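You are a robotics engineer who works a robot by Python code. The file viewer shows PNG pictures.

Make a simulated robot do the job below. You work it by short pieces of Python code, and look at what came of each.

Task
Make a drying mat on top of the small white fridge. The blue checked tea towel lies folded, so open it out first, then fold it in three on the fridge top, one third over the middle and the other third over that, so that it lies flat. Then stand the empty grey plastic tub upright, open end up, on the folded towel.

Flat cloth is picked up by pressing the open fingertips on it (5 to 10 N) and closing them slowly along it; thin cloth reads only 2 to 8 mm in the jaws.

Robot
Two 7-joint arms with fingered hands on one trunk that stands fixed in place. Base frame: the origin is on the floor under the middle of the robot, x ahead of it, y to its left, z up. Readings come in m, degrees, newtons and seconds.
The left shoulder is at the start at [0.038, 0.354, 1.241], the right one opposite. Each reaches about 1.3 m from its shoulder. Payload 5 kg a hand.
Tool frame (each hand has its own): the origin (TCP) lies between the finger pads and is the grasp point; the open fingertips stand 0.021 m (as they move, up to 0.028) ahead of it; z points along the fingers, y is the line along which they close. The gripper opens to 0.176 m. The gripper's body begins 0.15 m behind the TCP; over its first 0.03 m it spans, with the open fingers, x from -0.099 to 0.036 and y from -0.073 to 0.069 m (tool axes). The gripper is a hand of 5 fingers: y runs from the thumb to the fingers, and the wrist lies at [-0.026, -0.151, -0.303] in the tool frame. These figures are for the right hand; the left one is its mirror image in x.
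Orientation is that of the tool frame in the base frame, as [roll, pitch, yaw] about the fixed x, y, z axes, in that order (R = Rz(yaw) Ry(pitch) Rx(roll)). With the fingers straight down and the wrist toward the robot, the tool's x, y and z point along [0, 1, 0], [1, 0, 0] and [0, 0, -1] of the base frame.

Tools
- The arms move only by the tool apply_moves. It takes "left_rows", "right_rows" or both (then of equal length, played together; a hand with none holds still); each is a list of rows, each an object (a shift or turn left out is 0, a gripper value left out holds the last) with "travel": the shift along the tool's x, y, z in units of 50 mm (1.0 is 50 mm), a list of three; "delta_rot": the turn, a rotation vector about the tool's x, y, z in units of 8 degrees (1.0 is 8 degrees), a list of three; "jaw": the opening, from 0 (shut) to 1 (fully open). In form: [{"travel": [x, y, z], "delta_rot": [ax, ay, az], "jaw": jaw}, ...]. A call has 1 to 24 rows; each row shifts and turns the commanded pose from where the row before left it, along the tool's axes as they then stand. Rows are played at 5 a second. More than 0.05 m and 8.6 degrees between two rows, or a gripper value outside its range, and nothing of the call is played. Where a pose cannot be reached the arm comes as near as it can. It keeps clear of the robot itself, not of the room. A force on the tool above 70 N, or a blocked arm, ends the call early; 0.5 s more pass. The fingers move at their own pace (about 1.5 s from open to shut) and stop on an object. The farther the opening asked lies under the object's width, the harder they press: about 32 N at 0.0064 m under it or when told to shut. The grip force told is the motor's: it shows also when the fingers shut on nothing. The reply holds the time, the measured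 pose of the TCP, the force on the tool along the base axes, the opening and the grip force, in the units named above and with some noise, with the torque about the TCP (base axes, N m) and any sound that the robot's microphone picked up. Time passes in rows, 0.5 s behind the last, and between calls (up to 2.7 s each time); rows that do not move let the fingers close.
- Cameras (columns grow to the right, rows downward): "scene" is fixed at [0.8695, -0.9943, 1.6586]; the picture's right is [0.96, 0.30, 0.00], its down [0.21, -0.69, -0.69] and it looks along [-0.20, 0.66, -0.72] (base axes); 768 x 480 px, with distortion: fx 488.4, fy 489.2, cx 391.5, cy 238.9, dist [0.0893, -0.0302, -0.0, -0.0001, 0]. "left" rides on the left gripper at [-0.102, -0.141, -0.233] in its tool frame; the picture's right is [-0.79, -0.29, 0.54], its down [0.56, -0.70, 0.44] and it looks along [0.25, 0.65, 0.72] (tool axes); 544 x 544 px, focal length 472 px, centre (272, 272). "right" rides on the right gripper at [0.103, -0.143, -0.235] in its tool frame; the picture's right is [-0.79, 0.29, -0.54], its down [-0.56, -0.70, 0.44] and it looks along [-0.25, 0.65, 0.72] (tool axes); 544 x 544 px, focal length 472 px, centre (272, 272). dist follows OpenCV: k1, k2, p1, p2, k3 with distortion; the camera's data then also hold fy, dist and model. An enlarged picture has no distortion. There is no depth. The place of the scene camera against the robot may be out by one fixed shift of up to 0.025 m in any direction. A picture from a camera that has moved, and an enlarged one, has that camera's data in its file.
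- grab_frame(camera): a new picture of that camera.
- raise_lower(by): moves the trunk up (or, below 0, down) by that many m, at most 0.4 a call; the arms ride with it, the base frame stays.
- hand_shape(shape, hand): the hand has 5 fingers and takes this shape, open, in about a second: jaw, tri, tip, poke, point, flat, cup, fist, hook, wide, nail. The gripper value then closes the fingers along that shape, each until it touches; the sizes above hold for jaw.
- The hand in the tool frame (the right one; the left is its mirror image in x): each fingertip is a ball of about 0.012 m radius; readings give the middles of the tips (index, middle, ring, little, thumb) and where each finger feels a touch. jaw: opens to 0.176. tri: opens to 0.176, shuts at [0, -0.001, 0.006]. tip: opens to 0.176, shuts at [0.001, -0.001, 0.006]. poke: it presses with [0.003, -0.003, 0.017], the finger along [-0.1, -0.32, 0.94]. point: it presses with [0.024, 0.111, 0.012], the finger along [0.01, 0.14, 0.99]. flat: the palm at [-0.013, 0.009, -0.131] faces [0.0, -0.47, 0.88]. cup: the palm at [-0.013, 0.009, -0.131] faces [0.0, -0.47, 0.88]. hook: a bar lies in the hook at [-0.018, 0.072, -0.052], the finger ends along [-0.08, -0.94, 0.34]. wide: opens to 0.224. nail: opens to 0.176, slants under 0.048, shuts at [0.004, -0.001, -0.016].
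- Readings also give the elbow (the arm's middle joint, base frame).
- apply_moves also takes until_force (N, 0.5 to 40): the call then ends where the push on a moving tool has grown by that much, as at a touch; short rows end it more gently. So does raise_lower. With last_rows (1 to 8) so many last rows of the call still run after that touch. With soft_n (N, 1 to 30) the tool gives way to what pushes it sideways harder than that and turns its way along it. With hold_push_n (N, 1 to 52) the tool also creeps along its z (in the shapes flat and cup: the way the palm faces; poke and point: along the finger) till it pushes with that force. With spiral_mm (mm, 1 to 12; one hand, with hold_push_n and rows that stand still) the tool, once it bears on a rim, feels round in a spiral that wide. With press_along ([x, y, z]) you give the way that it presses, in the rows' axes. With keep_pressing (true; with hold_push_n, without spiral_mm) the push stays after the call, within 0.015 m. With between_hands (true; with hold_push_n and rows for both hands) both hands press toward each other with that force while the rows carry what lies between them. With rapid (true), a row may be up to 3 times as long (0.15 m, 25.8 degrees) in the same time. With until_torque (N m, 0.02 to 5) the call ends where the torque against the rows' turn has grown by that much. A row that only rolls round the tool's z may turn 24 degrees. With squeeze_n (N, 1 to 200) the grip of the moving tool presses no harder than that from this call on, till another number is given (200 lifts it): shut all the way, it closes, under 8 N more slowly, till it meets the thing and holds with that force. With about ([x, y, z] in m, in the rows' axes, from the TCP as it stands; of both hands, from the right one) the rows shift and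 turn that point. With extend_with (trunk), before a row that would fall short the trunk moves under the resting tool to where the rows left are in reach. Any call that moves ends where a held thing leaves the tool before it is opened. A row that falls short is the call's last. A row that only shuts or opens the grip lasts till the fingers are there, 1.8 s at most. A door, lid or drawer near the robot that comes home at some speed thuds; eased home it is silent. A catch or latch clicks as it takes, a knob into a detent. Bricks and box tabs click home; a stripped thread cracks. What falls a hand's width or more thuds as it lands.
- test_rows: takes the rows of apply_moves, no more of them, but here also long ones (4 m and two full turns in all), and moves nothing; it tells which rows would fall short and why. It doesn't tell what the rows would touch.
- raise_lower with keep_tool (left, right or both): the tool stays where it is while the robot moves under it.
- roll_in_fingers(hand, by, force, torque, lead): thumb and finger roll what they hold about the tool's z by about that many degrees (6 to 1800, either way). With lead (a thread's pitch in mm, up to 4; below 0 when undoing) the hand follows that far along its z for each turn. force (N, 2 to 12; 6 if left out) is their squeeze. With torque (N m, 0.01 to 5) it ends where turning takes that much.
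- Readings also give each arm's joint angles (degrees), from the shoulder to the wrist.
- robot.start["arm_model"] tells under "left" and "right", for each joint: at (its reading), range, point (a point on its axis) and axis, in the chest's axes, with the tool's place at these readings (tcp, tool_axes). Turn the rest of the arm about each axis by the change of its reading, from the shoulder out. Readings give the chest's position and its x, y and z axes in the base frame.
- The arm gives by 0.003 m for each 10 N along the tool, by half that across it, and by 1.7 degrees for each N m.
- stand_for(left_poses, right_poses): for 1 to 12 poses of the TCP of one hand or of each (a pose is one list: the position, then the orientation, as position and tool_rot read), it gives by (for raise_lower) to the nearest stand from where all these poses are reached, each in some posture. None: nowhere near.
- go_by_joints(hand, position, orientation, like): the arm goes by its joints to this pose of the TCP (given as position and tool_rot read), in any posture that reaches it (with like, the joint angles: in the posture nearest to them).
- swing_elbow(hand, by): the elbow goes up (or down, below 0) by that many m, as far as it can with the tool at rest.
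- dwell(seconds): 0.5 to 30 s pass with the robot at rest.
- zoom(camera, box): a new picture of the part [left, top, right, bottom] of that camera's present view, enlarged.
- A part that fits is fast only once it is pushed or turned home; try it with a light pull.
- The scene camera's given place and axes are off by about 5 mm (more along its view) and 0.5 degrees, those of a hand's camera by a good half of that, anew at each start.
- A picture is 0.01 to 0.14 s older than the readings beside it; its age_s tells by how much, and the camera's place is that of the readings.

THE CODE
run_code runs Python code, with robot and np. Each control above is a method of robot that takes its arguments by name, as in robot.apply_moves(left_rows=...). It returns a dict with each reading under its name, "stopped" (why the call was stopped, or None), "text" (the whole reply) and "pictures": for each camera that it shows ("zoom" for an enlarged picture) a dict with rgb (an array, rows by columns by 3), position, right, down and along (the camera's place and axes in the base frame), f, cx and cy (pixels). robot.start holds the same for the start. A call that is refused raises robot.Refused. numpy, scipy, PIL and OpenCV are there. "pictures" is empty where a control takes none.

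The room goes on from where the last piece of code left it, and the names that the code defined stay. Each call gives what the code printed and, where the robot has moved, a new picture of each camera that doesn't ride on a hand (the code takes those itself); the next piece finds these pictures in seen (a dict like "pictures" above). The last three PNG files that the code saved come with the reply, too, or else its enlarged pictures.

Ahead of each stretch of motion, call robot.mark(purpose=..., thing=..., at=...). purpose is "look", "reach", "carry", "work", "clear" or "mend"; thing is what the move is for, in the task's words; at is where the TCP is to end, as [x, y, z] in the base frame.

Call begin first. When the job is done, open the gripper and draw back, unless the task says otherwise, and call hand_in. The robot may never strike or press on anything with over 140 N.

Request:
begin()

```text
The code runs in /workdir/runs/start0.
clock: 0.0
left_position: [0.9032, 0.0976, 1.1274]
left_tool_rot: [-179.9, 0.1, 90.2]
left_contact_force: [0.5, -0.6, -0.3]
left_ft_torque: [-0.01, -0.03, -0.01]
left_grip_width: 0.1757
left_gripper_force: 0.1
left_shape: jaw
left_fingertips: [[-0.0109, 0.1005, 0.0064], [0.0185, 0.1002, 0.0072], [0.0479, 0.1004, 0.0007], [0.075, 0.0975, -0.0324], [0.0, -0.1021, 0.0043]]
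left_joint angles: [73.8, 1.0, -29.4, 84.7, 17.1, -112.0, 31.7]
left_elbow: [0.5159, 0.3457, 1.0968]
right_position: [0.5882, -0.4449, 1.1488]
right_tool_rot: [-179.9, 0.0, 90.0]
right_contact_force: [1.0, -0.2, 0.3]
right_ft_torque: [-0.02, 0.0, 0.02]
right_grip_width: 0.1757
right_gripper_force: 0.0
right_shape: jaw
right_fingertips: [[0.011, 0.0999, 0.0064], [-0.0187, 0.1003, 0.0068], [-0.0477, 0.1007, 0.0], [-0.0748, 0.0988, -0.0314], [-0.0002, -0.1014, 0.0031]]
right_joint angles: [68.8, 64.8, -26.4, 132.8, 75.1, -107.2, 52.0]
right_elbow: [0.2586, -0.7993, 1.1741]
trunk travel left (down, up): [-0.4, 0.401]
chest position: [0.0354, -0.0, 1.2408]
chest axes: [[0.9964, 0.0004, -0.0846], [-0.0004, 1.0, 0.0], [0.0846, 0.0, 0.9964]]
at 0 s; pictures: scene
```

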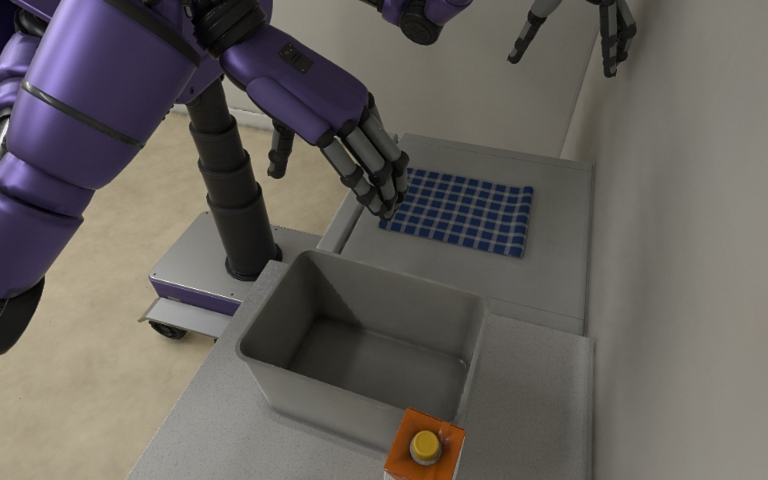

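```python
import numpy as np, json
from PIL import Image
print(robot.start.keys())
print({k:(v if k!='rgb' else v.shape) for k,v in robot.start['pictures']['scene'].items()})
print(robot.start['arm_model'])
def save(p,name):
    Image.fromarray(p['rgb']).save(name)
L=robot.grab_frame(camera='left'); R=robot.grab_frame(camera='right')
print(L['text'])
pl=L['pictures']['left']; pr=R['pictures']['right']
save(pl,'l0.png'); save(pr,'r0.png')
z=robot.zoom(camera='scene',box=[340,120,620,320])
z0=z['pictures']['zoom']
print({k:(v if k!='rgb' else v.shape) for k,v in z0.items()})
save(z0,'z0.png')
```

```text
dict_keys(['stopped', 'text', 'clock', 'left_position', 'left_tool_rot', 'left_contact_force', 'left_ft_torque', 'left_grip_width', 'left_gripper_force', 'left_shape', 'left_fingertips', 'left_joint angles', 'left_elbow', 'right_position', 'right_tool_rot', 'right_contact_force', 'right_ft_torque', 'right_grip_width', 'right_gripper_force', 'right_shape', 'right_fingertips', 'right_joint angles', 'right_elbow', 'trunk travel left (down, up)', 'chest position', 'chest axes', 'pictures', 'arm_model'])
{'position': array([ 0.8695, -0.9943,  1.6586]), 'right': array([0.9553, 0.2955, 0.    ]), 'down': array([ 0.214 , -0.6918, -0.6897]), 'along': array([-0.2038,  0.6589, -0.7241]), 'f': 488.4, 'cx': 391.5, 'cy': 238.9, 'fy': 489.2, 'dist': array([ 0.0893, -0.0302, -0.    , -0.0001,  0.    ]), 'model': 'radial', 'age_s': 0.071, 'rgb': (480, 768, 3)}
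{'left': {'at': [73.77, 1.02, -29.38, 84.71, 17.08, -111.97, 31.68], 'range': [[-66.0, 170.0], [-23.0, 147.0], [-147.0, 147.0], [2.0, 144.0], [-164.0, 164.0], [-115.0, 115.0], [-172.0, 172.0]], 'point': [[0.0021, 0.2684, -0.0006], [0.0021, 0.3542, -0.0006], [0.1464, 0.3569, -0.0404], [0.4921, 0.3451, -0.1024], [0.5749, 0.2756, 0.0045], [0.6775, 0.1231, 0.2582], [0.7148, 0.1231, 0.2178]], 'axis': [[0.0, -1.0, 0.0], [0.2655, 0.0, 0.9641], [-0.964, -0.0178, 0.2655], [-0.1153, -0.8713, -0.477], [-0.3277, 0.4867, -0.8098], [-0.3856, -0.8514, -0.3556], [-0.6772, -0.0006, 0.7358]], 'slides': [False, False, False, False, False, False, False], 'tcp': [0.8572, 0.097, -0.0282], 'tool_axes': [[-0.0009, 1.0, 0.0], [0.9952, 0.0009, 0.0981], [0.0981, 0.0001, -0.9952]]}, 'right': {'at': [68.84, 64.81, -26.42, 132.83, 75.11, -107.16, 51.97], 'range': [[-66.0, 170.0], [-23.0, 147.0], [-147.0, 147.0], [2.0, 144.0], [-164.0, 164.0], [-115.0, 115.0], [-172.0, 172.0]], 'point': [[0.0021, -0.2683, -0.0006], [0.0021, -0.3541, -0.0006], [0.0618, -0.4896, -0.0227], [0.2266, -0.7988, -0.0487], [0.2891, -0.7073, 0.0553], [0.3623, -0.471, 0.2477], [0.3995, -0.4711, 0.2072]], 'axis': [[0.0, -1.0, 0.0], [-0.3474, 0.0, -0.9377], [0.3991, -0.9049, -0.1479], [-0.6053, -0.3812, 0.6988], [0.2338, 0.7541, 0.6138], [0.5798, -0.6149, 0.5345], [0.6768, -0.0018, -0.7362]], 'slides': [False, False, False, False, False, False, False], 'tcp': [0.5418, -0.4455, -0.0389], 'tool_axes': [[0.0001, 1.0, -0.0024], [0.9952, 0.0001, 0.0974], [0.0974, -0.0024, -0.9952]]}}
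taken
{'position': array([ 0.8695, -0.9943,  1.6586]), 'right': array([0.9553, 0.2955, 0.    ]), 'down': array([ 0.214 , -0.6918, -0.6897]), 'along': array([-0.2038,  0.6589, -0.7241]), 'f': 1180.2, 'cx': 174.7, 'cy': 284.9, 'age_s': 0.071, 'rgb': (480, 768, 3)}
at 0 s; pictures: l0.png, r0.png, z0.png
```

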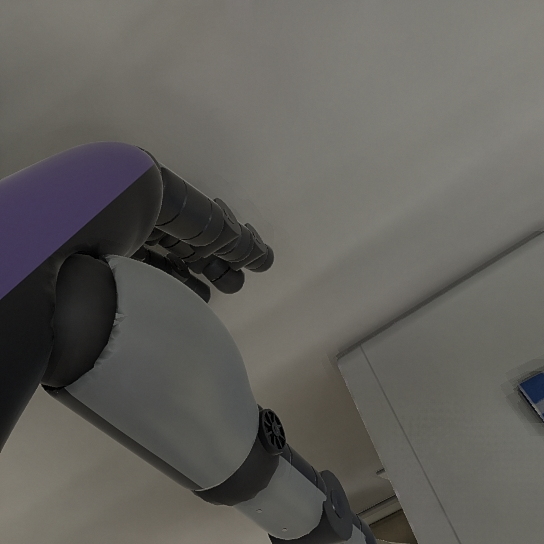

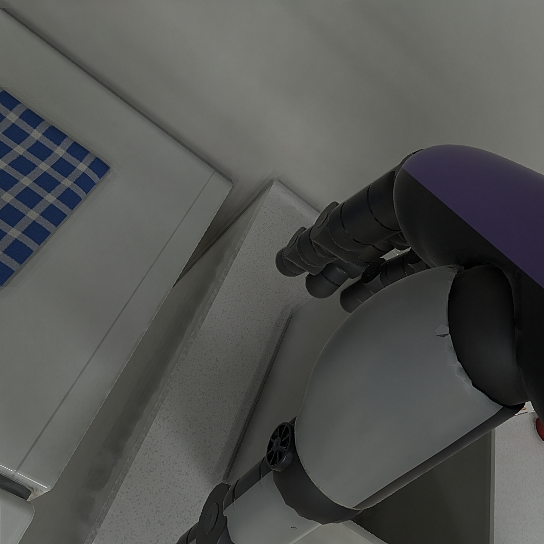

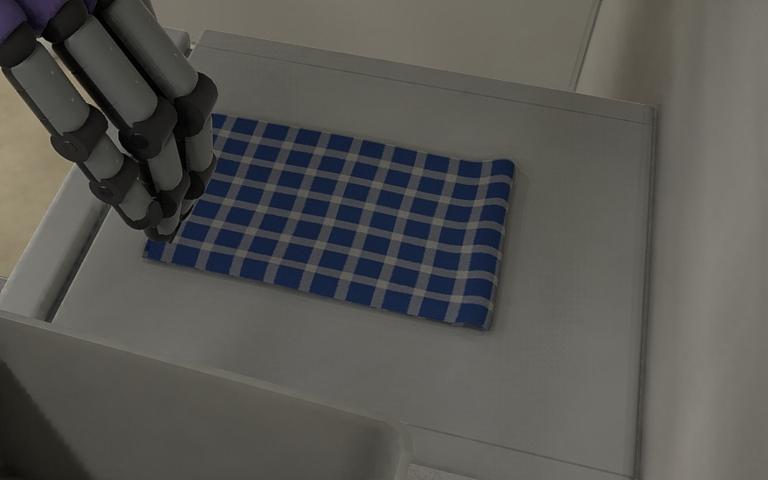

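```python
import cv2
from scipy.spatial.transform import Rotation as Rot
def ray(p,u,v):
    fx=p['f']; fy=p.get('fy',fx)
    x=(u-p['cx'])/fx; y=(v-p['cy'])/fy
    if 'dist' in p and p['dist'] is not None:
        K=np.array([[fx,0,p['cx']],[0,fy,p['cy']],[0,0,1.]])
        x,y=cv2.undistortPoints(np.array([[[u,v]]],float),K,np.array(p['dist'],float))[0,0]
    d=np.array(p['right'])*x+np.array(p['down'])*y+np.array(p['along'])
    return np.array(p['position']),d/np.linalg.norm(d)
def onz(p,u,v,z):
    o,d=ray(p,u,v); return o+d*(z-o[2])/d[2]
def tri(*obs):
    A=np.zeros((3,3));b=np.zeros(3);rs=[]
    for p,u,v in obs:
        o,d=ray(p,u,v);M=np.eye(3)-np.outer(d,d);A+=M;b+=M@o;rs.append((o,M))
    X=np.linalg.solve(A,b)
    return X,[round(float(np.linalg.norm(M@(X-o))),4) for o,M in rs]
def proj(p,X):
    X=np.array(X,float)-p['position']
    x=X@p['right']/(X@p['along']); y=X@p['down']/(X@p['along'])
    if 'dist' in p and p['dist'] is not None:
        k=p['dist'];r2=x*x+y*y;s=1+k[0]*r2+k[1]*r2*r2;x*=s;y*=s
    return np.array([p['f']*x+p['cx'],p.get('fy',p['f'])*y+p['cy']])
def zoom(cam,box,name,gain=1.0):
    p=robot.zoom(camera=cam,box=box)['pictures']['zoom']
    Image.fromarray(np.clip(p['rgb'].astype(float)*gain,0,255).astype(np.uint8)).save(name)
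    return p
np.set_printoptions(precision=4,suppress=True)
s0=robot.start['pictures']['scene']
z1=zoom('scene',[460,180,588,260],'z1.png',1.8)
z2=zoom('scene',[360,170,488,250],'z2.png',1.8)
z3=zoom('right',[0,70,230,300],'z3.png',1.8)
```

```text
at 0 s; pictures: z1.png, z2.png, z3.png
```

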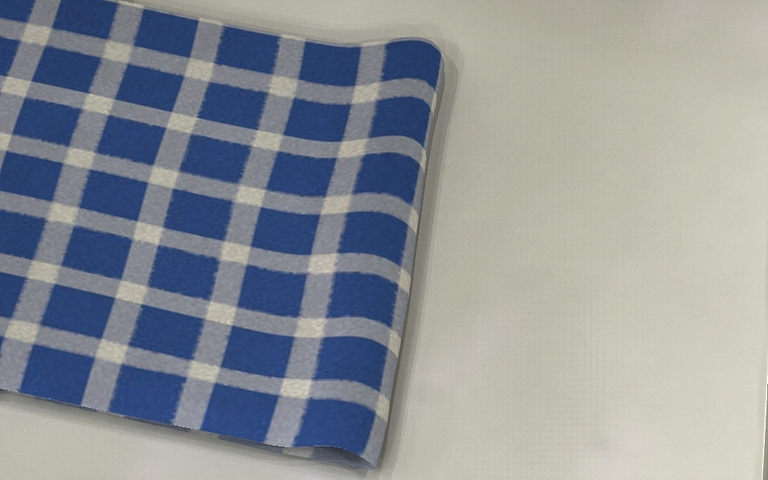

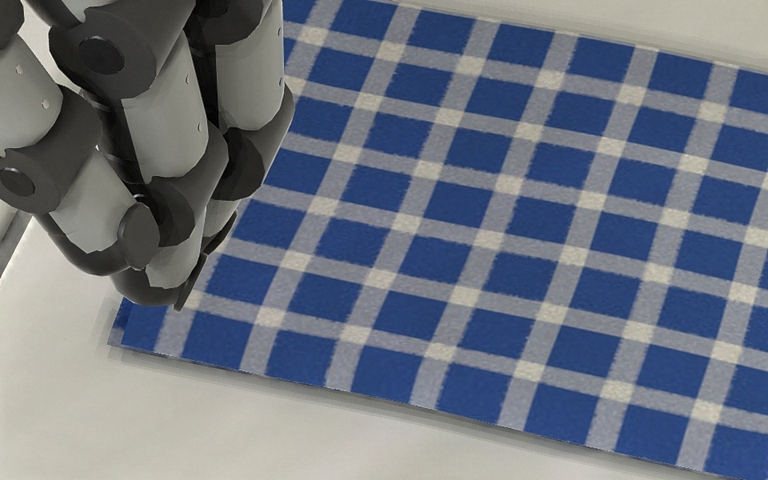

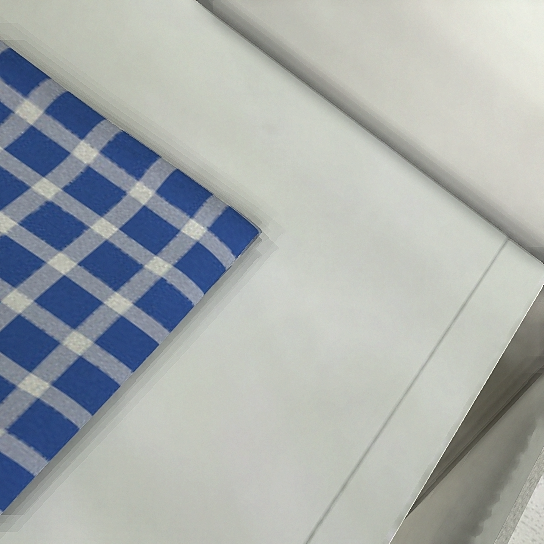

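```python
for a,b in [((295,388),(194,229)),((310,327),(142,191)),((322,264),(87,153)),((336,204),(30,110)),((204,372),(159,265)),((112,352),(121,303)),((22,331),(76,343))]:
    print(tri((z1,*a),(z3,*b)))
print('fridge corner', tri((s0,585,333),(pr,233,184)))
print('counter corner', tri((s0,593,338),(pr,275,179)))
print('fridge far left corner', tri((s0,594,163),(pl,337,358)))
z4=zoom('scene',[520,280,648,360],'z4.png',1.8)
z5=zoom('right',[150,130,330,310],'z5.png',1.8)
z6=zoom('left',[300,280,544,524],'z6.png',1.8)
```

```text
(array([ 0.8926, -0.2166,  0.8571]), [0.01, 0.01])
(array([ 0.8939, -0.183 ,  0.8567]), [0.0098, 0.0098])
(array([ 0.8937, -0.149 ,  0.8573]), [0.0101, 0.0101])
(array([ 0.8949, -0.1139,  0.8578]), [0.0097, 0.0097])
(array([ 0.8589, -0.2163,  0.8551]), [0.01, 0.01])
(array([ 0.8241, -0.2161,  0.8549]), [0.0102, 0.0102])
(array([ 0.7893, -0.2138,  0.8536]), [0.0103, 0.0103])
fridge corner (array([ 1.0571, -0.4015,  0.8523]), [0.0138, 0.0138])
counter corner (array([ 1.0579, -0.4497,  0.9116]), [0.011, 0.011])
fridge far left corner (array([1.0575, 0.1436, 0.8553]), [0.0118, 0.0118])
at 0 s; pictures: z4.png, z5.png, z6.png
```

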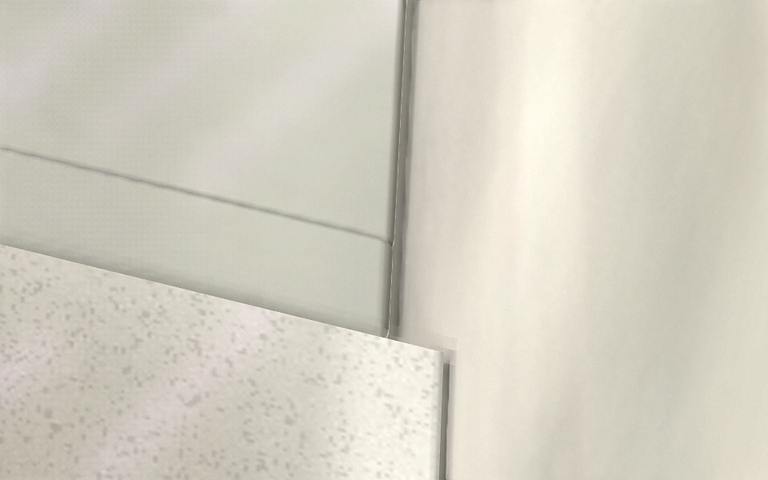

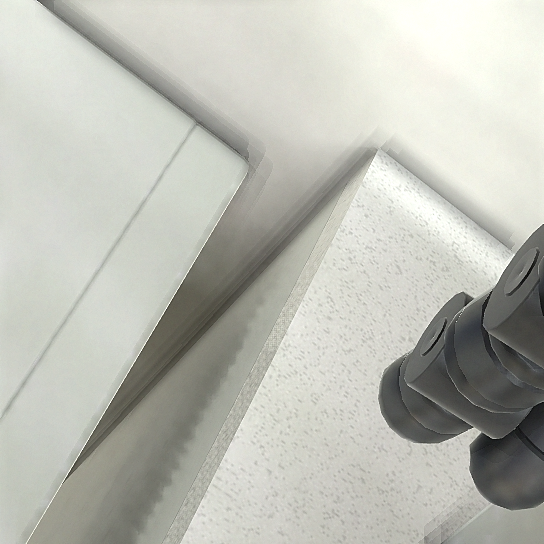

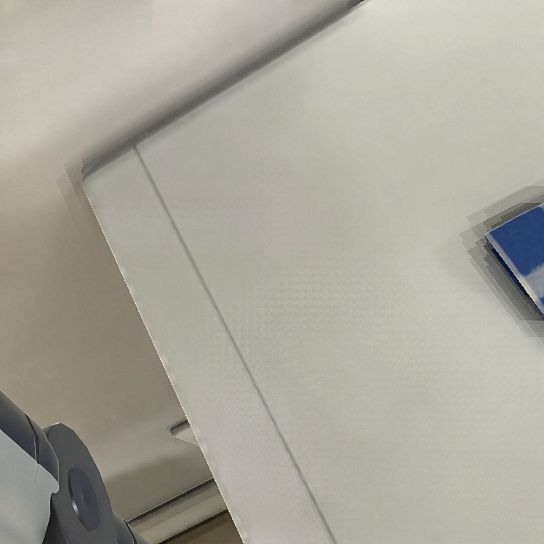

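```python
from PIL import ImageDraw
def Rm(rpy): return Rot.from_euler('xyz',rpy,degrees=True).as_matrix()
def tips(r,h):
    return np.array(r[h+'_position'])+np.array(r[h+'_fingertips'])@Rm(r[h+'_tool_rot']).T
st=robot.start
za=robot.zoom(camera='scene',box=[490,0,650,100])['pictures']['zoom']
zb=robot.zoom(camera='scene',box=[250,130,426,240])['pictures']['zoom']
def overlay(p,pts,name,gain=1.6,r=3,col='red'):
    im=Image.fromarray(np.clip(p['rgb'].astype(float)*gain,0,255).astype(np.uint8));d=ImageDraw.Draw(im)
    for X in pts:
        u,v=proj(p,X); d.ellipse([u-r,v-r,u+r,v+r],outline=col)
    im.save(name)
overlay(za,tips(st,'left'),'a.png',2.2);overlay(zb,tips(st,'right'),'b.png',2.2)
print([proj(za,X) for X in tips(st,'left')]);print([proj(zb,X) for X in tips(st,'right')])
print(za['f'],zb['f'])
```

```text
[array([527.2009, 365.9754]), array([527.0669, 336.9785]), array([532.8098, 294.411 ]), array([548.991 , 199.1866]), array([ 81.3676, 287.1546])]
[array([595.3331, 281.5763]), array([571.1424, 335.564 ]), array([545.8681, 375.9884]), array([511.7176, 360.1016]), array([ 79.2541, 188.954 ])]
2381.3 2143.4
at 0 s; pictures: a.png, b.png
```

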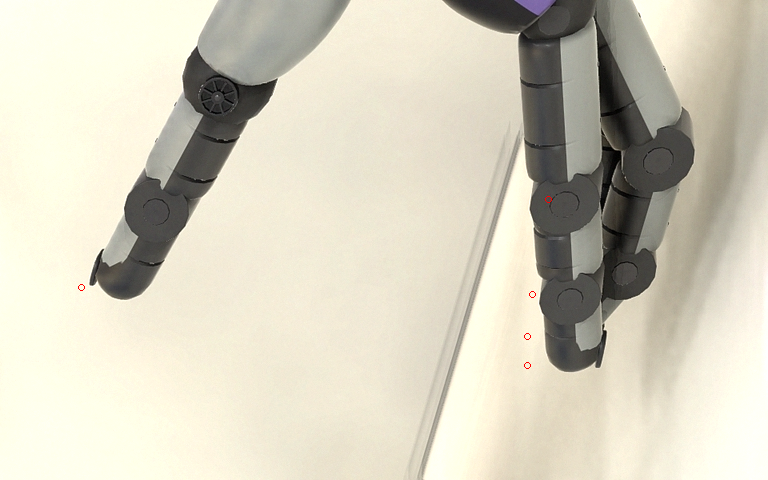

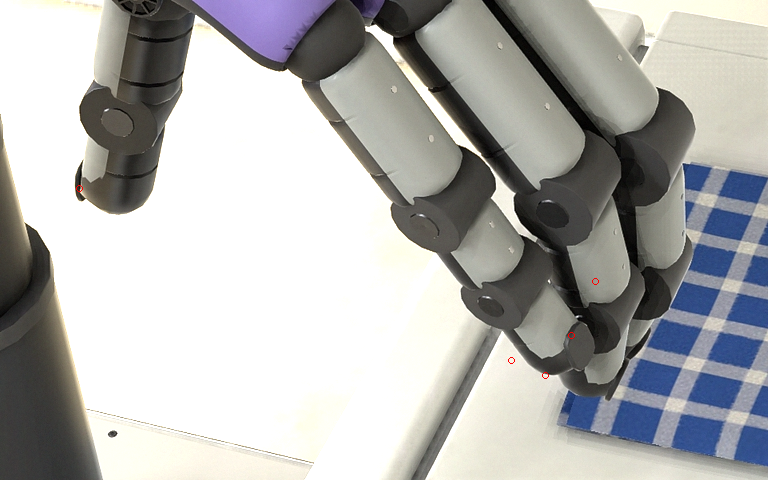

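```python
from scipy.optimize import least_squares
def corr(p,x):
    q=dict(p);Rr=Rot.from_rotvec(x[3:6]).as_matrix()
    q['position']=np.array(p['position'])+x[:3]
    for k in('right','down','along'): q[k]=Rr@np.array(p[k])
    return q
tl=tips(st,'left');tr=tips(st,'right')
known=[(za,tl[4],(124,274)),(za,tl[0],(571,347)),(zb,tr[4],(118,181)),(zb,tr[3],(553,343))]
pairs=[((z1,295,388),(z3,194,229)),((z1,336,204),(z3,30,110)),((z1,22,331),(z3,76,343)),((z4,392,244),(z5,197,123)),((z4,442,351),(z5,378,150)),((s0,594,163),(z6,83,176))]
def res(x):
    r=[]
    for p,X,uv in known:
        o,d=ray(corr(p,x),*uv); e=(X-o)-d*((X-o)@d); r+=list(e/0.002)
    for a,b in pairs:
        o,d=ray(corr(a[0],x),*a[1:]);o2,d2=ray(*b);n=np.cross(d,d2);n/=np.linalg.norm(n)
        r.append((o-o2)@n/0.004)
    r+=list(x[:3]/0.02)+list(x[3:]/0.008)
    return r
sol=least_squares(res,np.zeros(6));XC=sol.x;print(XC,np.round(sol.fun,1))
C=lambda p:corr(p,XC)
for a,b in pairs: print(tri((C(a[0]),*a[1:]),b))
```

```text
[-0.0066 -0.0048 -0.0087  0.0002  0.0129  0.0031] [-0.6  0.1  0.4  0.4  0.1  0.3  0.3  0.4  0.2  0.8  0.1 -0.1 -0.3 -0.3
 -0.5 -0.7 -0.9 -0.3 -0.3 -0.2 -0.4  0.   1.6  0.4]
(array([ 0.8783, -0.2245,  0.8626]), [0.0007, 0.0007])
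(array([ 0.8796, -0.1245,  0.8648]), [0.0007, 0.0007])
(array([ 0.7766, -0.2218,  0.8596]), [0.001, 0.001])
(array([ 1.0439, -0.3718,  0.8504]), [0.0013, 0.0013])
(array([ 1.0449, -0.4543,  0.9115]), [0.0018, 0.0018])
(array([1.0462, 0.1409, 0.8509]), [0.0005, 0.0005])
at 0 s; pictures: none, as the robot has not moved
```

```python
ZF=0.851
S=C(s0)
print('towel near right corner top',onz(C(z2),121,346,ZF+.006),'bottom',onz(C(z2),108,343,ZF+.002))
print('towel far right',onz(C(z1),378,467,ZF+.004),onz(z3,261,232,ZF+.008))
print('towel far left',onz(C(z1),443,50,ZF+.012),onz(z6,487,237,ZF+.008))
print('towel left edge', onz(C(z0),214,114,ZF+.006),onz(C(z0),350,138,ZF+.006),onz(C(z0),460,159,ZF+.006))
print('fridge near left',onz(C(z0),205,31,ZF),'far left',onz(C(z0),655,104,ZF),'near right',onz(C(z0),50,320,ZF))
print('door',onz(C(z0),186,33,ZF),onz(C(z0),0,300,ZF),onz(C(z0),40,320,ZF))
print('right cam fridge',onz(pr,233,184,ZF),onz(pr,50,488,ZF),onz(pr,30,500,ZF),onz(pr,3,10,ZF))
print('counter',onz(S,593,338,.91),onz(S,270,260,.91),onz(S,130,478,.91))
zt=zoom('scene',[210,230,530,480],'zt.png',1.8)
zc=zoom('right',[330,330,544,544],'zc.png',1.8)
```

```text
towel near right corner top [ 0.5907 -0.249   0.857 ] bottom [ 0.584  -0.2451  0.853 ]
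towel far right [ 0.9128 -0.2467  0.855 ] [ 0.9075 -0.2514  0.859 ]
towel far left [ 0.9097 -0.0169  0.863 ] [ 0.9144 -0.015   0.859 ]
towel left edge [ 0.5906 -0.0187  0.857 ] [ 0.7394 -0.0172  0.857 ] [ 0.8549 -0.0186  0.857 ]
fridge near left [0.5347 0.1376 0.851 ] far left [1.0451 0.142  0.851 ] near right [ 0.5287 -0.3451  0.851 ]
door [0.5143 0.1273 0.851 ] [ 0.4748 -0.3351  0.851 ] [ 0.5199 -0.3477  0.851 ]
right cam fridge [ 1.0417 -0.4086  0.851 ] [ 0.5347 -0.4056  0.851 ] [ 0.519  -0.3953  0.851 ] [1.0447 0.0033 0.851 ]
counter [ 1.0455 -0.4496  0.91  ] [ 0.4253 -0.4502  0.91  ] [ 0.4293 -0.8724  0.91  ]
at 0 s; pictures: zt.png, zc.png
```

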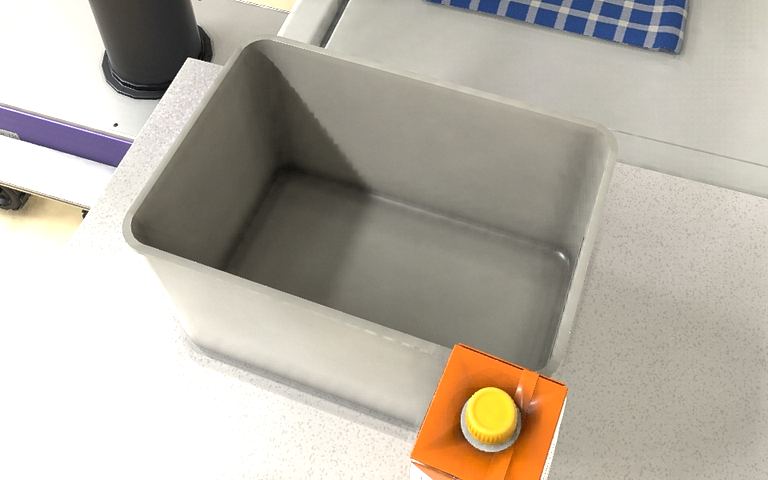

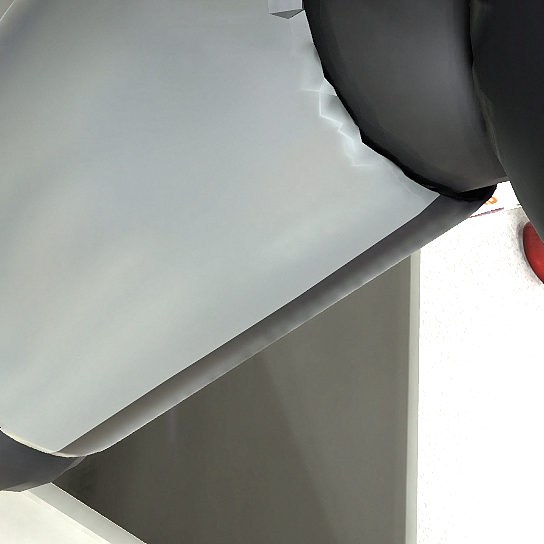

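```python
def zoomup(cam,box,name,gain=1.8,crop=None,up=1):
    p=robot.zoom(camera=cam,box=box)['pictures']['zoom']
    im=Image.fromarray(np.clip(p['rgb'].astype(float)*gain,0,255).astype(np.uint8))
    if crop: im=im.crop(crop)
    im=im.resize((im.width*up,im.height*up),Image.LANCZOS); im.save(name); return p
e1=zoomup('scene',[480,225,544,265],'e1.png',2.2)
e2=zoomup('left',[484,360,544,420],'e2.png',2.2)
e3=zoomup('scene',[370,200,434,240],'e3.png',2.2)
```

```text
at 0 s; pictures: e1.png, e2.png, e3.png
```

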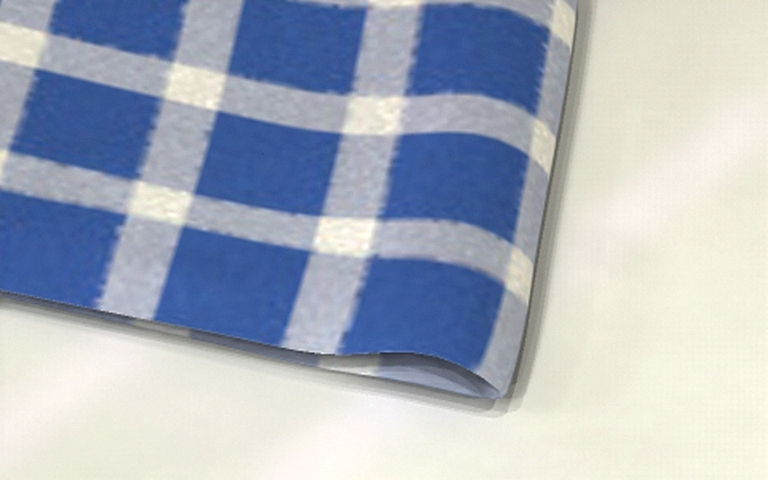

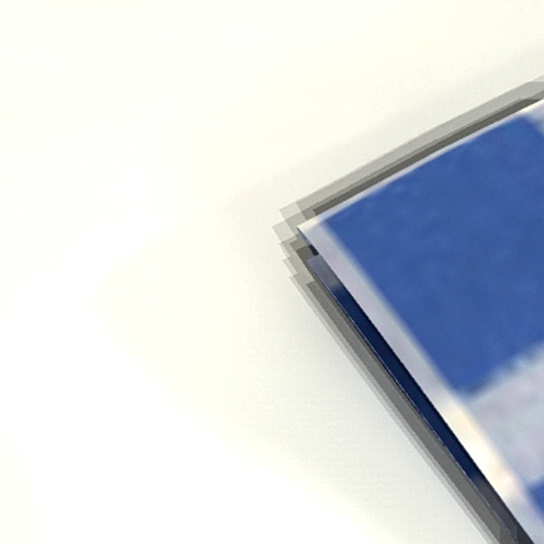

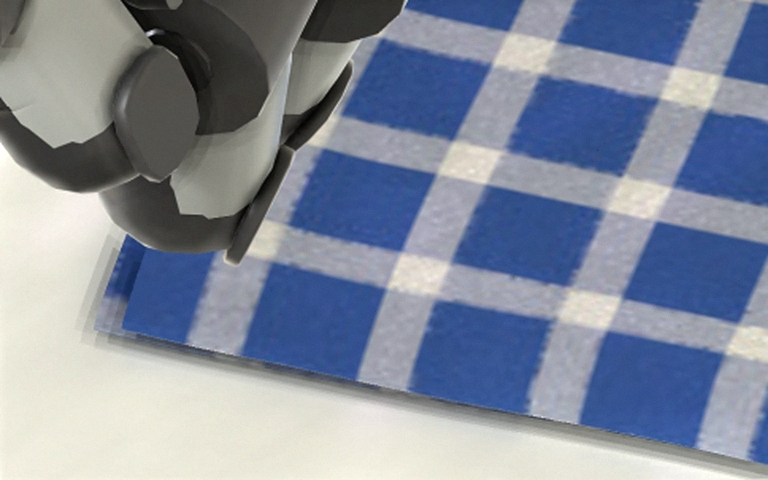

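```python
e4=zoomup('right',[50,140,120,210],'e4.png',2.2)
e5=zoomup('scene',[490,170,554,210],'e5.png',2.2)
e6=zoomup('scene',[400,155,480,205],'e6.png',2.2)
```

```text
at 0 s; pictures: e4.png, e5.png, e6.png
```

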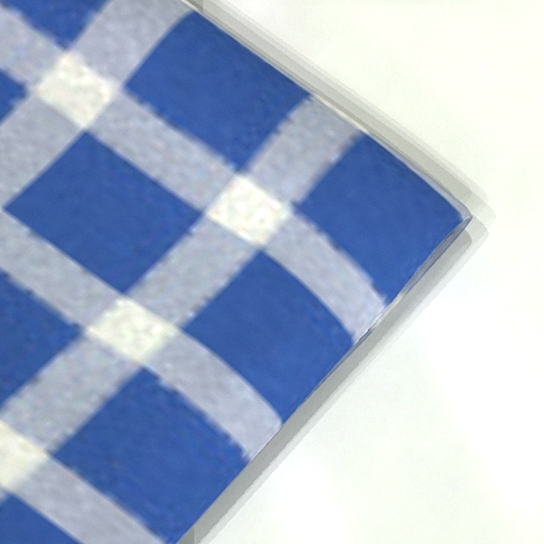

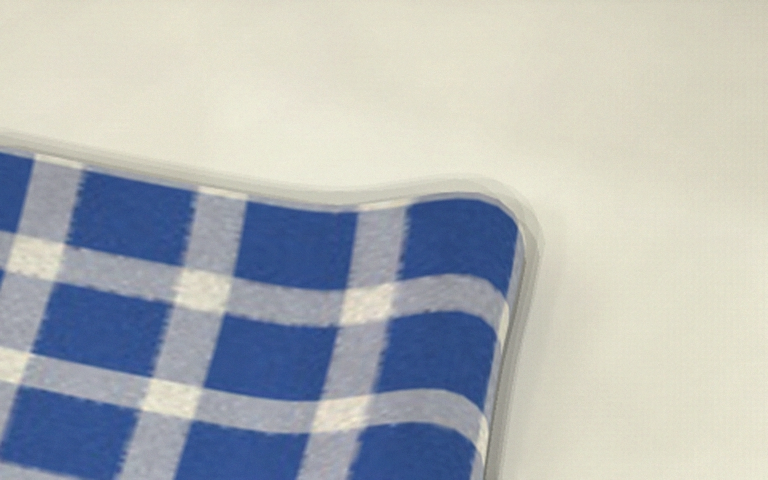

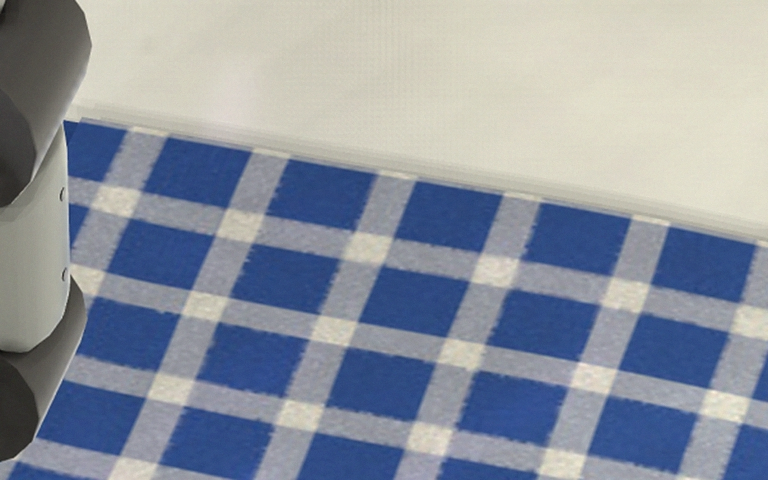

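```python
def zavg(cam,box,name,crop=None,up=3,n=4,gam=0.8,gain=2.0):
    ps=[robot.zoom(camera=cam,box=box)['pictures']['zoom'] for i in range(n)]
    a=np.mean([p['rgb'].astype(float) for p in ps],0)
    a=255*np.clip(a*gain/255,0,1)**gam
    im=Image.fromarray(a.astype(np.uint8))
    if crop: im=im.crop(crop)
    im=im.resize((im.width*up,im.height*up),Image.BICUBIC); im.save(name); return ps[0]
f1=zavg('scene',[480,235,544,275],'f1.png',crop=(100,150,560,320),up=3,gain=1.7)
f2=zavg('scene',[370,205,434,245],'f2.png',crop=(70,150,530,380),up=3,gain=1.7)
f3=zavg('left',[494,370,544,420],'f3.png',crop=(200,100,544,544),up=2,gain=1.7)
```

```text
at 0 s; pictures: f1.png, f2.png, f3.png
```

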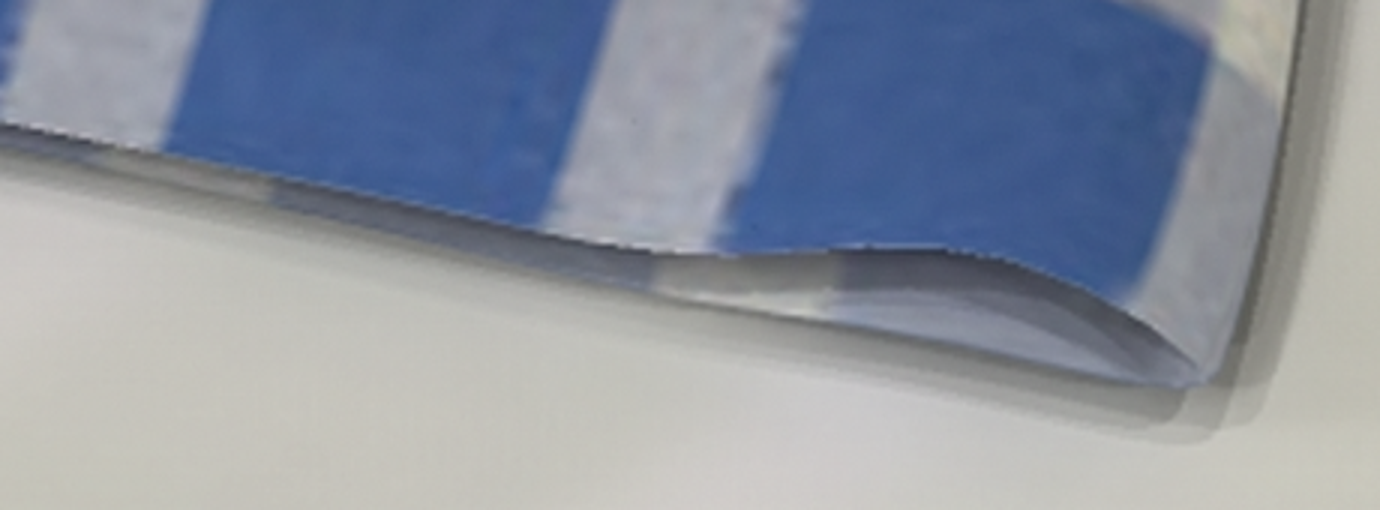

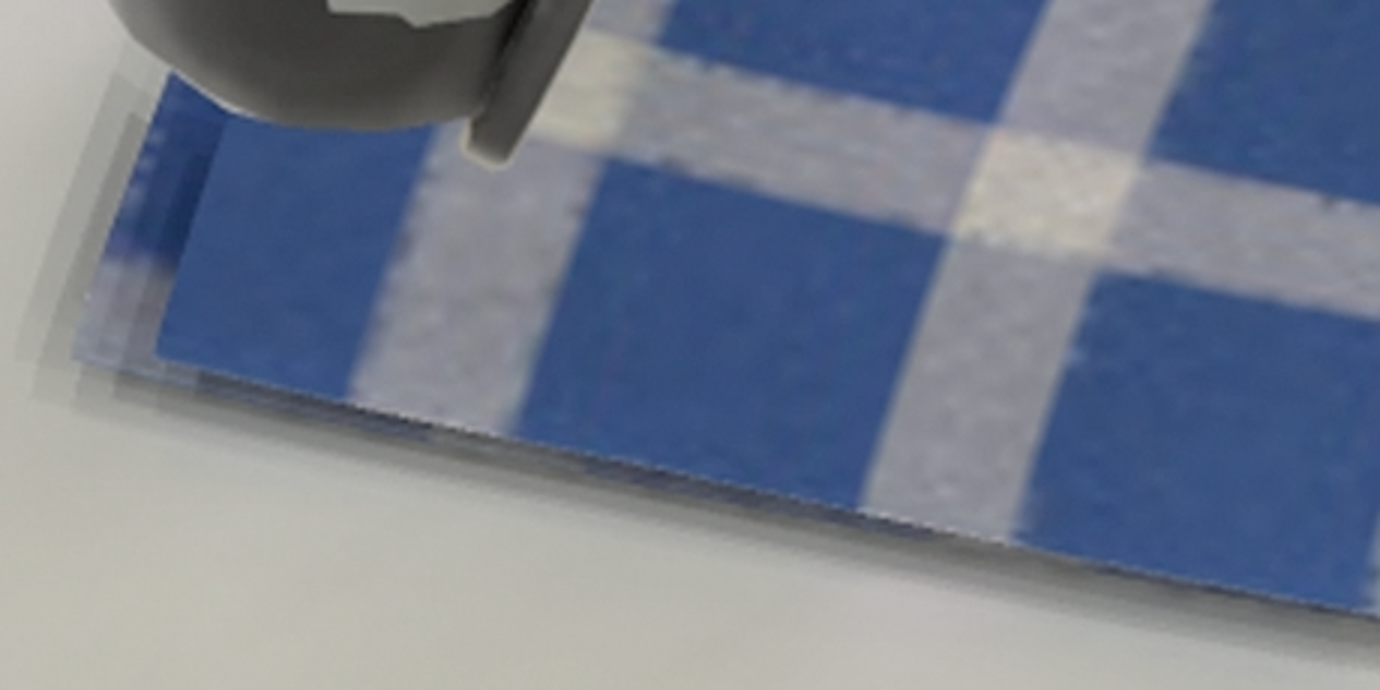

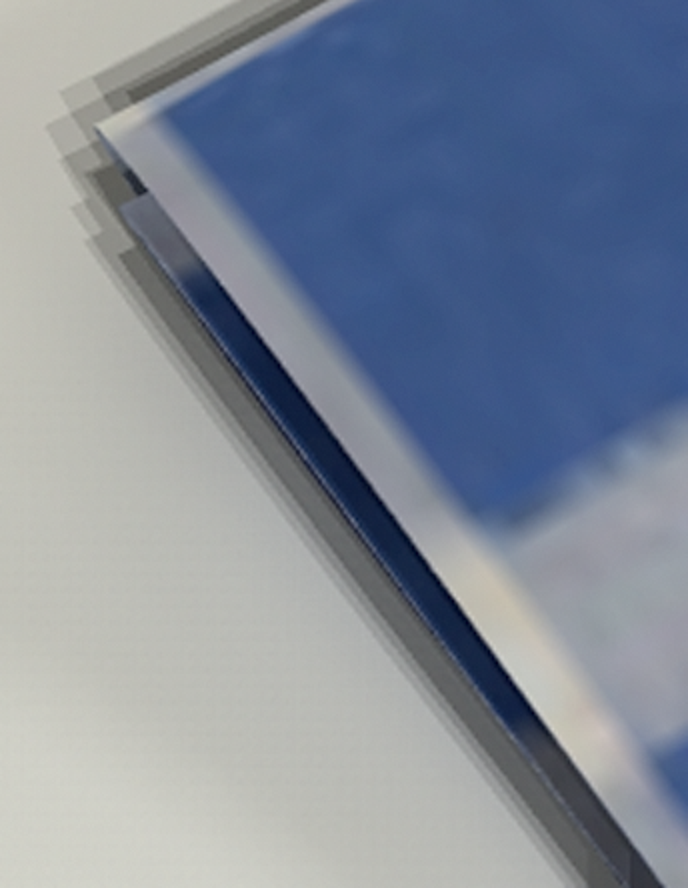

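```python
g1=zoomup('right',[200,280,420,500],'g1.png',2.2)
g2=zoomup('scene',[420,270,548,350],'g2.png',2.0)
g3=zoomup('scene',[220,230,412,350],'g3.png',2.0)
for z in (1.04,1.06,1.08,1.10):
    print(z,[onz(C(zt),u,v,z)[:2] for u,v in[(250,34),(620,128),(115,243),(555,385)]])
print('base',onz(C(zt),188,350,.91),onz(C(zt),410,432,.91),'inner',onz(C(zt),282,168,.913),onz(C(zt),572,250,.913))
```

```text
1.04 [array([ 0.5409, -0.5055]), array([ 0.8655, -0.5141]), array([ 0.5337, -0.723 ]), array([ 0.8594, -0.7319])]
1.06 [array([ 0.5514, -0.5217]), array([ 0.8654, -0.53  ]), array([ 0.5445, -0.7321]), array([ 0.8595, -0.7407])]
1.08 [array([ 0.562 , -0.5379]), array([ 0.8653, -0.5459]), array([ 0.5553, -0.7411]), array([ 0.8596, -0.7494])]
1.1 [array([ 0.5726, -0.554 ]), array([ 0.8653, -0.5618]), array([ 0.5661, -0.7502]), array([ 0.8597, -0.7582])]
base [ 0.5702 -0.7336  0.91  ] [ 0.7613 -0.7425  0.91  ] inner [ 0.5738 -0.55    0.913 ] [ 0.848 -0.556  0.913]
at 0 s; pictures: g1.png, g2.png, g3.png
```

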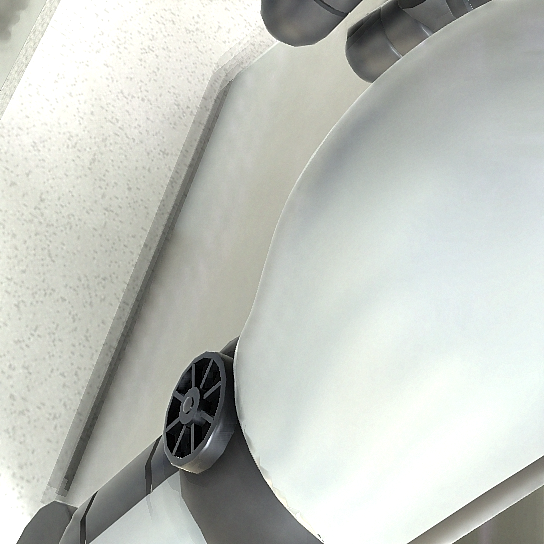

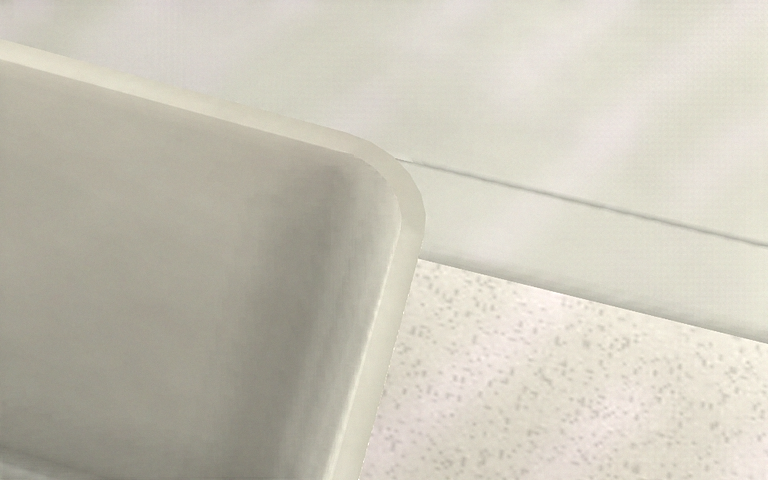

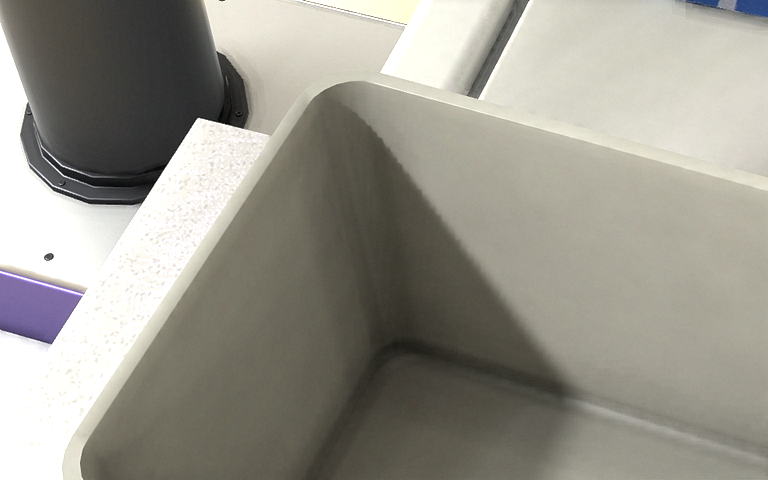

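```python
from scipy.interpolate import PchipInterpolator
R0=np.array([[0,1,0],[1,0,0],[0,0,-1.]]).T
def ori(h,yaw=0,pitch=0,roll=0):
    s=1 if h=='right' else -1
    return (Rot.from_euler('y',-pitch,degrees=True)*Rot.from_euler('x',s*roll,degrees=True)*Rot.from_euler('z',s*yaw,degrees=True)).as_matrix()@R0
def rpy(R): return Rot.from_matrix(R).as_euler('xyz',degrees=True)
last=robot.start
def cur(h): return np.array(last[h+'_position'],float),Rm(last[h+'_tool_rot'])
def torows(start,poses,jaws=None):
    p,R=start;rows=[]
    for i,(q,Q) in enumerate(poses):
        r={'travel':[float(v) for v in R.T@(np.array(q)-p)/0.05],'delta_rot':[float(v) for v in np.degrees(Rot.from_matrix(R.T@Q).as_rotvec())/8]}
        if jaws is not None and jaws[i] is not None: r['jaw']=float(jaws[i])
        rows.append(r);p,R=np.array(q),Q
    return rows
def ease(n,a=0.25,b=0.25):
    t=(np.arange(n)+.5)/n; v=np.minimum(1,np.minimum(t/a if a else 9,(1-t)/b if b else 9))*np.ones(n); v=np.maximum(v,.15)
    return np.cumsum(v)/v.sum()
def spline(start,wps,n,a=.25,b=.25):
    P=[start[0]]+[np.array(w[0],float) for w in wps];Rs=[start[1]]+[w[1] for w in wps]
    rv=[Rot.from_matrix(Q@Rs[0].T).as_rotvec() for Q in Rs]
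    d=[0]
    for i in range(1,len(P)): d.append(d[-1]+max(np.linalg.norm(P[i]-P[i-1]),0.3*np.linalg.norm(rv[i]-rv[i-1]),1e-5))
    d=np.array(d)/d[-1]
    fp=PchipInterpolator(d,np.array(P));fr=PchipInterpolator(d,np.array(rv))
    return [(fp(t),Rot.from_rotvec(fr(t)).as_matrix()@Rs[0]) for t in np.clip(ease(n,a,b),0,1)]
def mx(rows): return round(max(np.linalg.norm(r['travel']) for r in rows),2),round(max(np.linalg.norm(r['delta_rot']) for r in rows),2)
YC=-0.133;HW=0.087
def pair(x,z,yaw,pitch,roll=0,yc=None,hw=None):
    yc=YC if yc is None else yc; hw=HW if hw is None else hw
    return {h:(np.array([x,yc+s*hw,z]),ori(h,yaw,pitch,roll)) for h,s in(('left',1),('right',-1))}
def testp(seq):
    a={h+'_rows':torows(cur(h),[s[h] for s in seq]) for h in seq[0]}
    print(robot.test_rows(**a)['text'])
for yaw in (10,15,20,25,30):
    print('yaw',yaw); testp([pair(0.63,1.1,yaw,0),pair(0.63,0.87,yaw,0)])
```

```text
yaw 10
every row is in reach
left fingertips at the last pose, as now bent (base frame): [[0.726, -0.074, 0.865], [0.731, -0.044, 0.864], [0.737, -0.016, 0.871], [0.739, 0.011, 0.903], [0.53, -0.027, 0.866]]
right fingertips at the last pose, as now bent (base frame): [[0.726, -0.193, 0.863], [0.731, -0.223, 0.862], [0.737, -0.251, 0.87], [0.739, -0.278, 0.902], [0.53, -0.239, 0.865]]
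yaw 15
every row is in reach
left fingertips at the last pose, as now bent (base frame): [[0.723, -0.082, 0.865], [0.731, -0.053, 0.864], [0.739, -0.025, 0.871], [0.743, 0.002, 0.903], [0.532, -0.019, 0.866]]
right fingertips at the last pose, as now bent (base frame): [[0.723, -0.185, 0.863], [0.731, -0.214, 0.862], [0.739, -0.242, 0.87], [0.744, -0.269, 0.902], [0.532, -0.248, 0.865]]
yaw 20
every row is in reach
left fingertips at the last pose, as now bent (base frame): [[0.719, -0.09, 0.865], [0.73, -0.062, 0.864], [0.74, -0.035, 0.871], [0.747, -0.009, 0.903], [0.534, -0.01, 0.866]]
right fingertips at the last pose, as now bent (base frame): [[0.72, -0.177, 0.863], [0.73, -0.205, 0.862], [0.741, -0.232, 0.869], [0.747, -0.258, 0.902], [0.535, -0.256, 0.865]]
yaw 25
every row is in reach
left fingertips at the last pose, as now bent (base frame): [[0.715, -0.098, 0.865], [0.728, -0.07, 0.864], [0.741, -0.045, 0.871], [0.75, -0.019, 0.903], [0.538, -0.002, 0.866]]
right fingertips at the last pose, as now bent (base frame): [[0.715, -0.169, 0.863], [0.728, -0.197, 0.862], [0.741, -0.222, 0.869], [0.75, -0.248, 0.902], [0.538, -0.264, 0.865]]
yaw 30
every row is in reach
left fingertips at the last pose, as now bent (base frame): [[0.71, -0.105, 0.865], [0.725, -0.079, 0.864], [0.741, -0.054, 0.871], [0.751, -0.03, 0.903], [0.542, 0.006, 0.866]]
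right fingertips at the last pose, as now bent (base frame): [[0.711, -0.162, 0.863], [0.726, -0.188, 0.862], [0.741, -0.213, 0.869], [0.752, -0.237, 0.902], [0.542, -0.272, 0.865]]
at 0 s; pictures: scene
```

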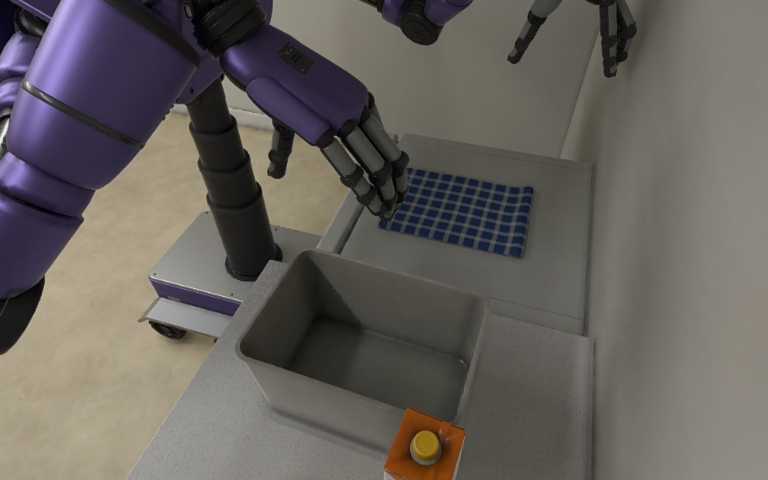

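```python
def testp(seq,short=True):
    a={h+'_rows':torows(cur(h),[s[h] for s in seq]) for h in seq[0]}
    t=robot.test_rows(**a)['text']
    print('\n'.join(l for l in t.split('\n') if 'fingertips at' not in l))
for yaw,hw in ((0,.087),(5,.087),(0,.07),(0,.04),(10,.075),(15,.07)):
    print('yaw',yaw,hw); testp([pair(0.63,1.1,yaw,0,hw=hw),pair(0.63,0.87,yaw,0,hw=hw)])
for yaw in (10,15):
  for pit in (20,45):
    print('full',yaw,pit)
    testp([pair(0.63,1.1,yaw,0),pair(0.63,0.87,yaw,0),pair(0.75,1.2,yaw,pit),pair(0.99,1.50,yaw,pit),pair(0.7,1.2,yaw,pit/2),pair(0.385,0.88,yaw,0)])
```

```text
yaw 0 0.087
every row is in reach
yaw 5 0.087
every row is in reach
yaw 0 0.07
every row is in reach
yaw 0 0.04
left hand would fall short: row 1 (row 1: the arm would meet the other arm; short by 0.026 m and 0.0 degrees; another posture of the arm reaches the last pose; with extend_with the robot looks for a place from which the rows are in reach)
right hand would fall short: row 1 (row 1: the arm would meet the other arm; short by 0.021 m and 0.0 degrees; another posture of the arm reaches the last pose; with extend_with the robot looks for a place from which the rows are in reach)
yaw 10 0.075
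every row is in reach
yaw 15 0.07
every row is in reach
full 10 20
right hand would fall short: row 6 (row 6: joint 4 at its end (1 is at the shoulder); short by 0.243 m and 5.0 degrees; the last pose is in reach with the trunk moved by 0.25 m; with extend_with the robot looks for a place from which the rows are in reach)
full 10 45
right hand would fall short: row 6 (row 6: joint 4 at its end (1 is at the shoulder); short by 0.302 m and 15.0 degrees; the last pose is in reach with the trunk moved by 0.25 m; with extend_with the robot looks for a place from which the rows are in reach)
full 15 20
right hand would fall short: row 6 (row 6: joint 4 at its end (1 is at the shoulder); short by 0.239 m and 4.0 degrees; the last pose is in reach with the trunk moved by 0.25 m; with extend_with the robot looks for a place from which the rows are in reach)
full 15 45
right hand would fall short: row 6 (row 6: joint 4 at its end (1 is at the shoulder); short by 0.301 m and 14.0 degrees; the last pose is in reach with the trunk moved by 0.25 m; with extend_with the robot looks for a place from which the rows are in reach)
at 0 s; pictures: scene
```

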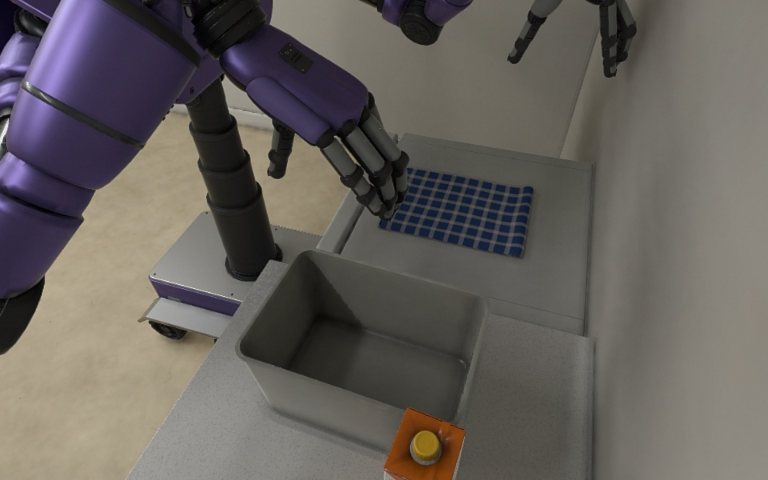

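```python
def sf(seq):
    a={h+'_poses':[[float(v) for v in list(s[h][0])+list(rpy(s[h][1]))] for s in seq if h in s] for h in ('left','right') if any(h in s for s in seq)}
    r=robot.stand_for(**a); print(r['text'])
sf([pair(0.63,0.87,0,0),pair(0.99,1.50,0,30),pair(0.385,0.88,0,0),pair(0.96,0.87,0,10),pair(0.55,0.88,0,0)])
sf([pair(0.63,0.87,0,0),pair(0.99,1.50,0,30),pair(0.385,0.88,0,-20),pair(0.96,0.87,0,10),pair(0.55,0.88,0,0)])
for pe in (-10,-20,-30,-40):
    print(pe)
    testp([pair(0.63,1.1,0,0),pair(0.63,0.87,0,0),pair(0.75,1.2,0,20),pair(0.99,1.50,0,30),pair(0.7,1.2,0,0),pair(0.55,1.05,0,pe/2),pair(0.45,.95,0,pe),pair(0.385,0.88,0,pe)])
```

```text
by: None
by: 0.2
-10
right hand would fall short: row 7, 8 (row 7: joint 4 at its end (1 is at the shoulder); short by 0.058 m and 2.0 degrees; the last pose is in reach with the trunk moved by 0.2 m; with extend_with the robot looks for a place from which the rows are in reach)
-20
right hand would fall short: row 8 (row 8: joint 4 at its end (1 is at the shoulder); short by 0.061 m and 0.0 degrees; the last pose is in reach with the trunk moved by 0.15 m; with extend_with the robot looks for a place from which the rows are in reach)
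-30
every row is in reach
-40
every row is in reach
at 0 s; pictures: scene
```

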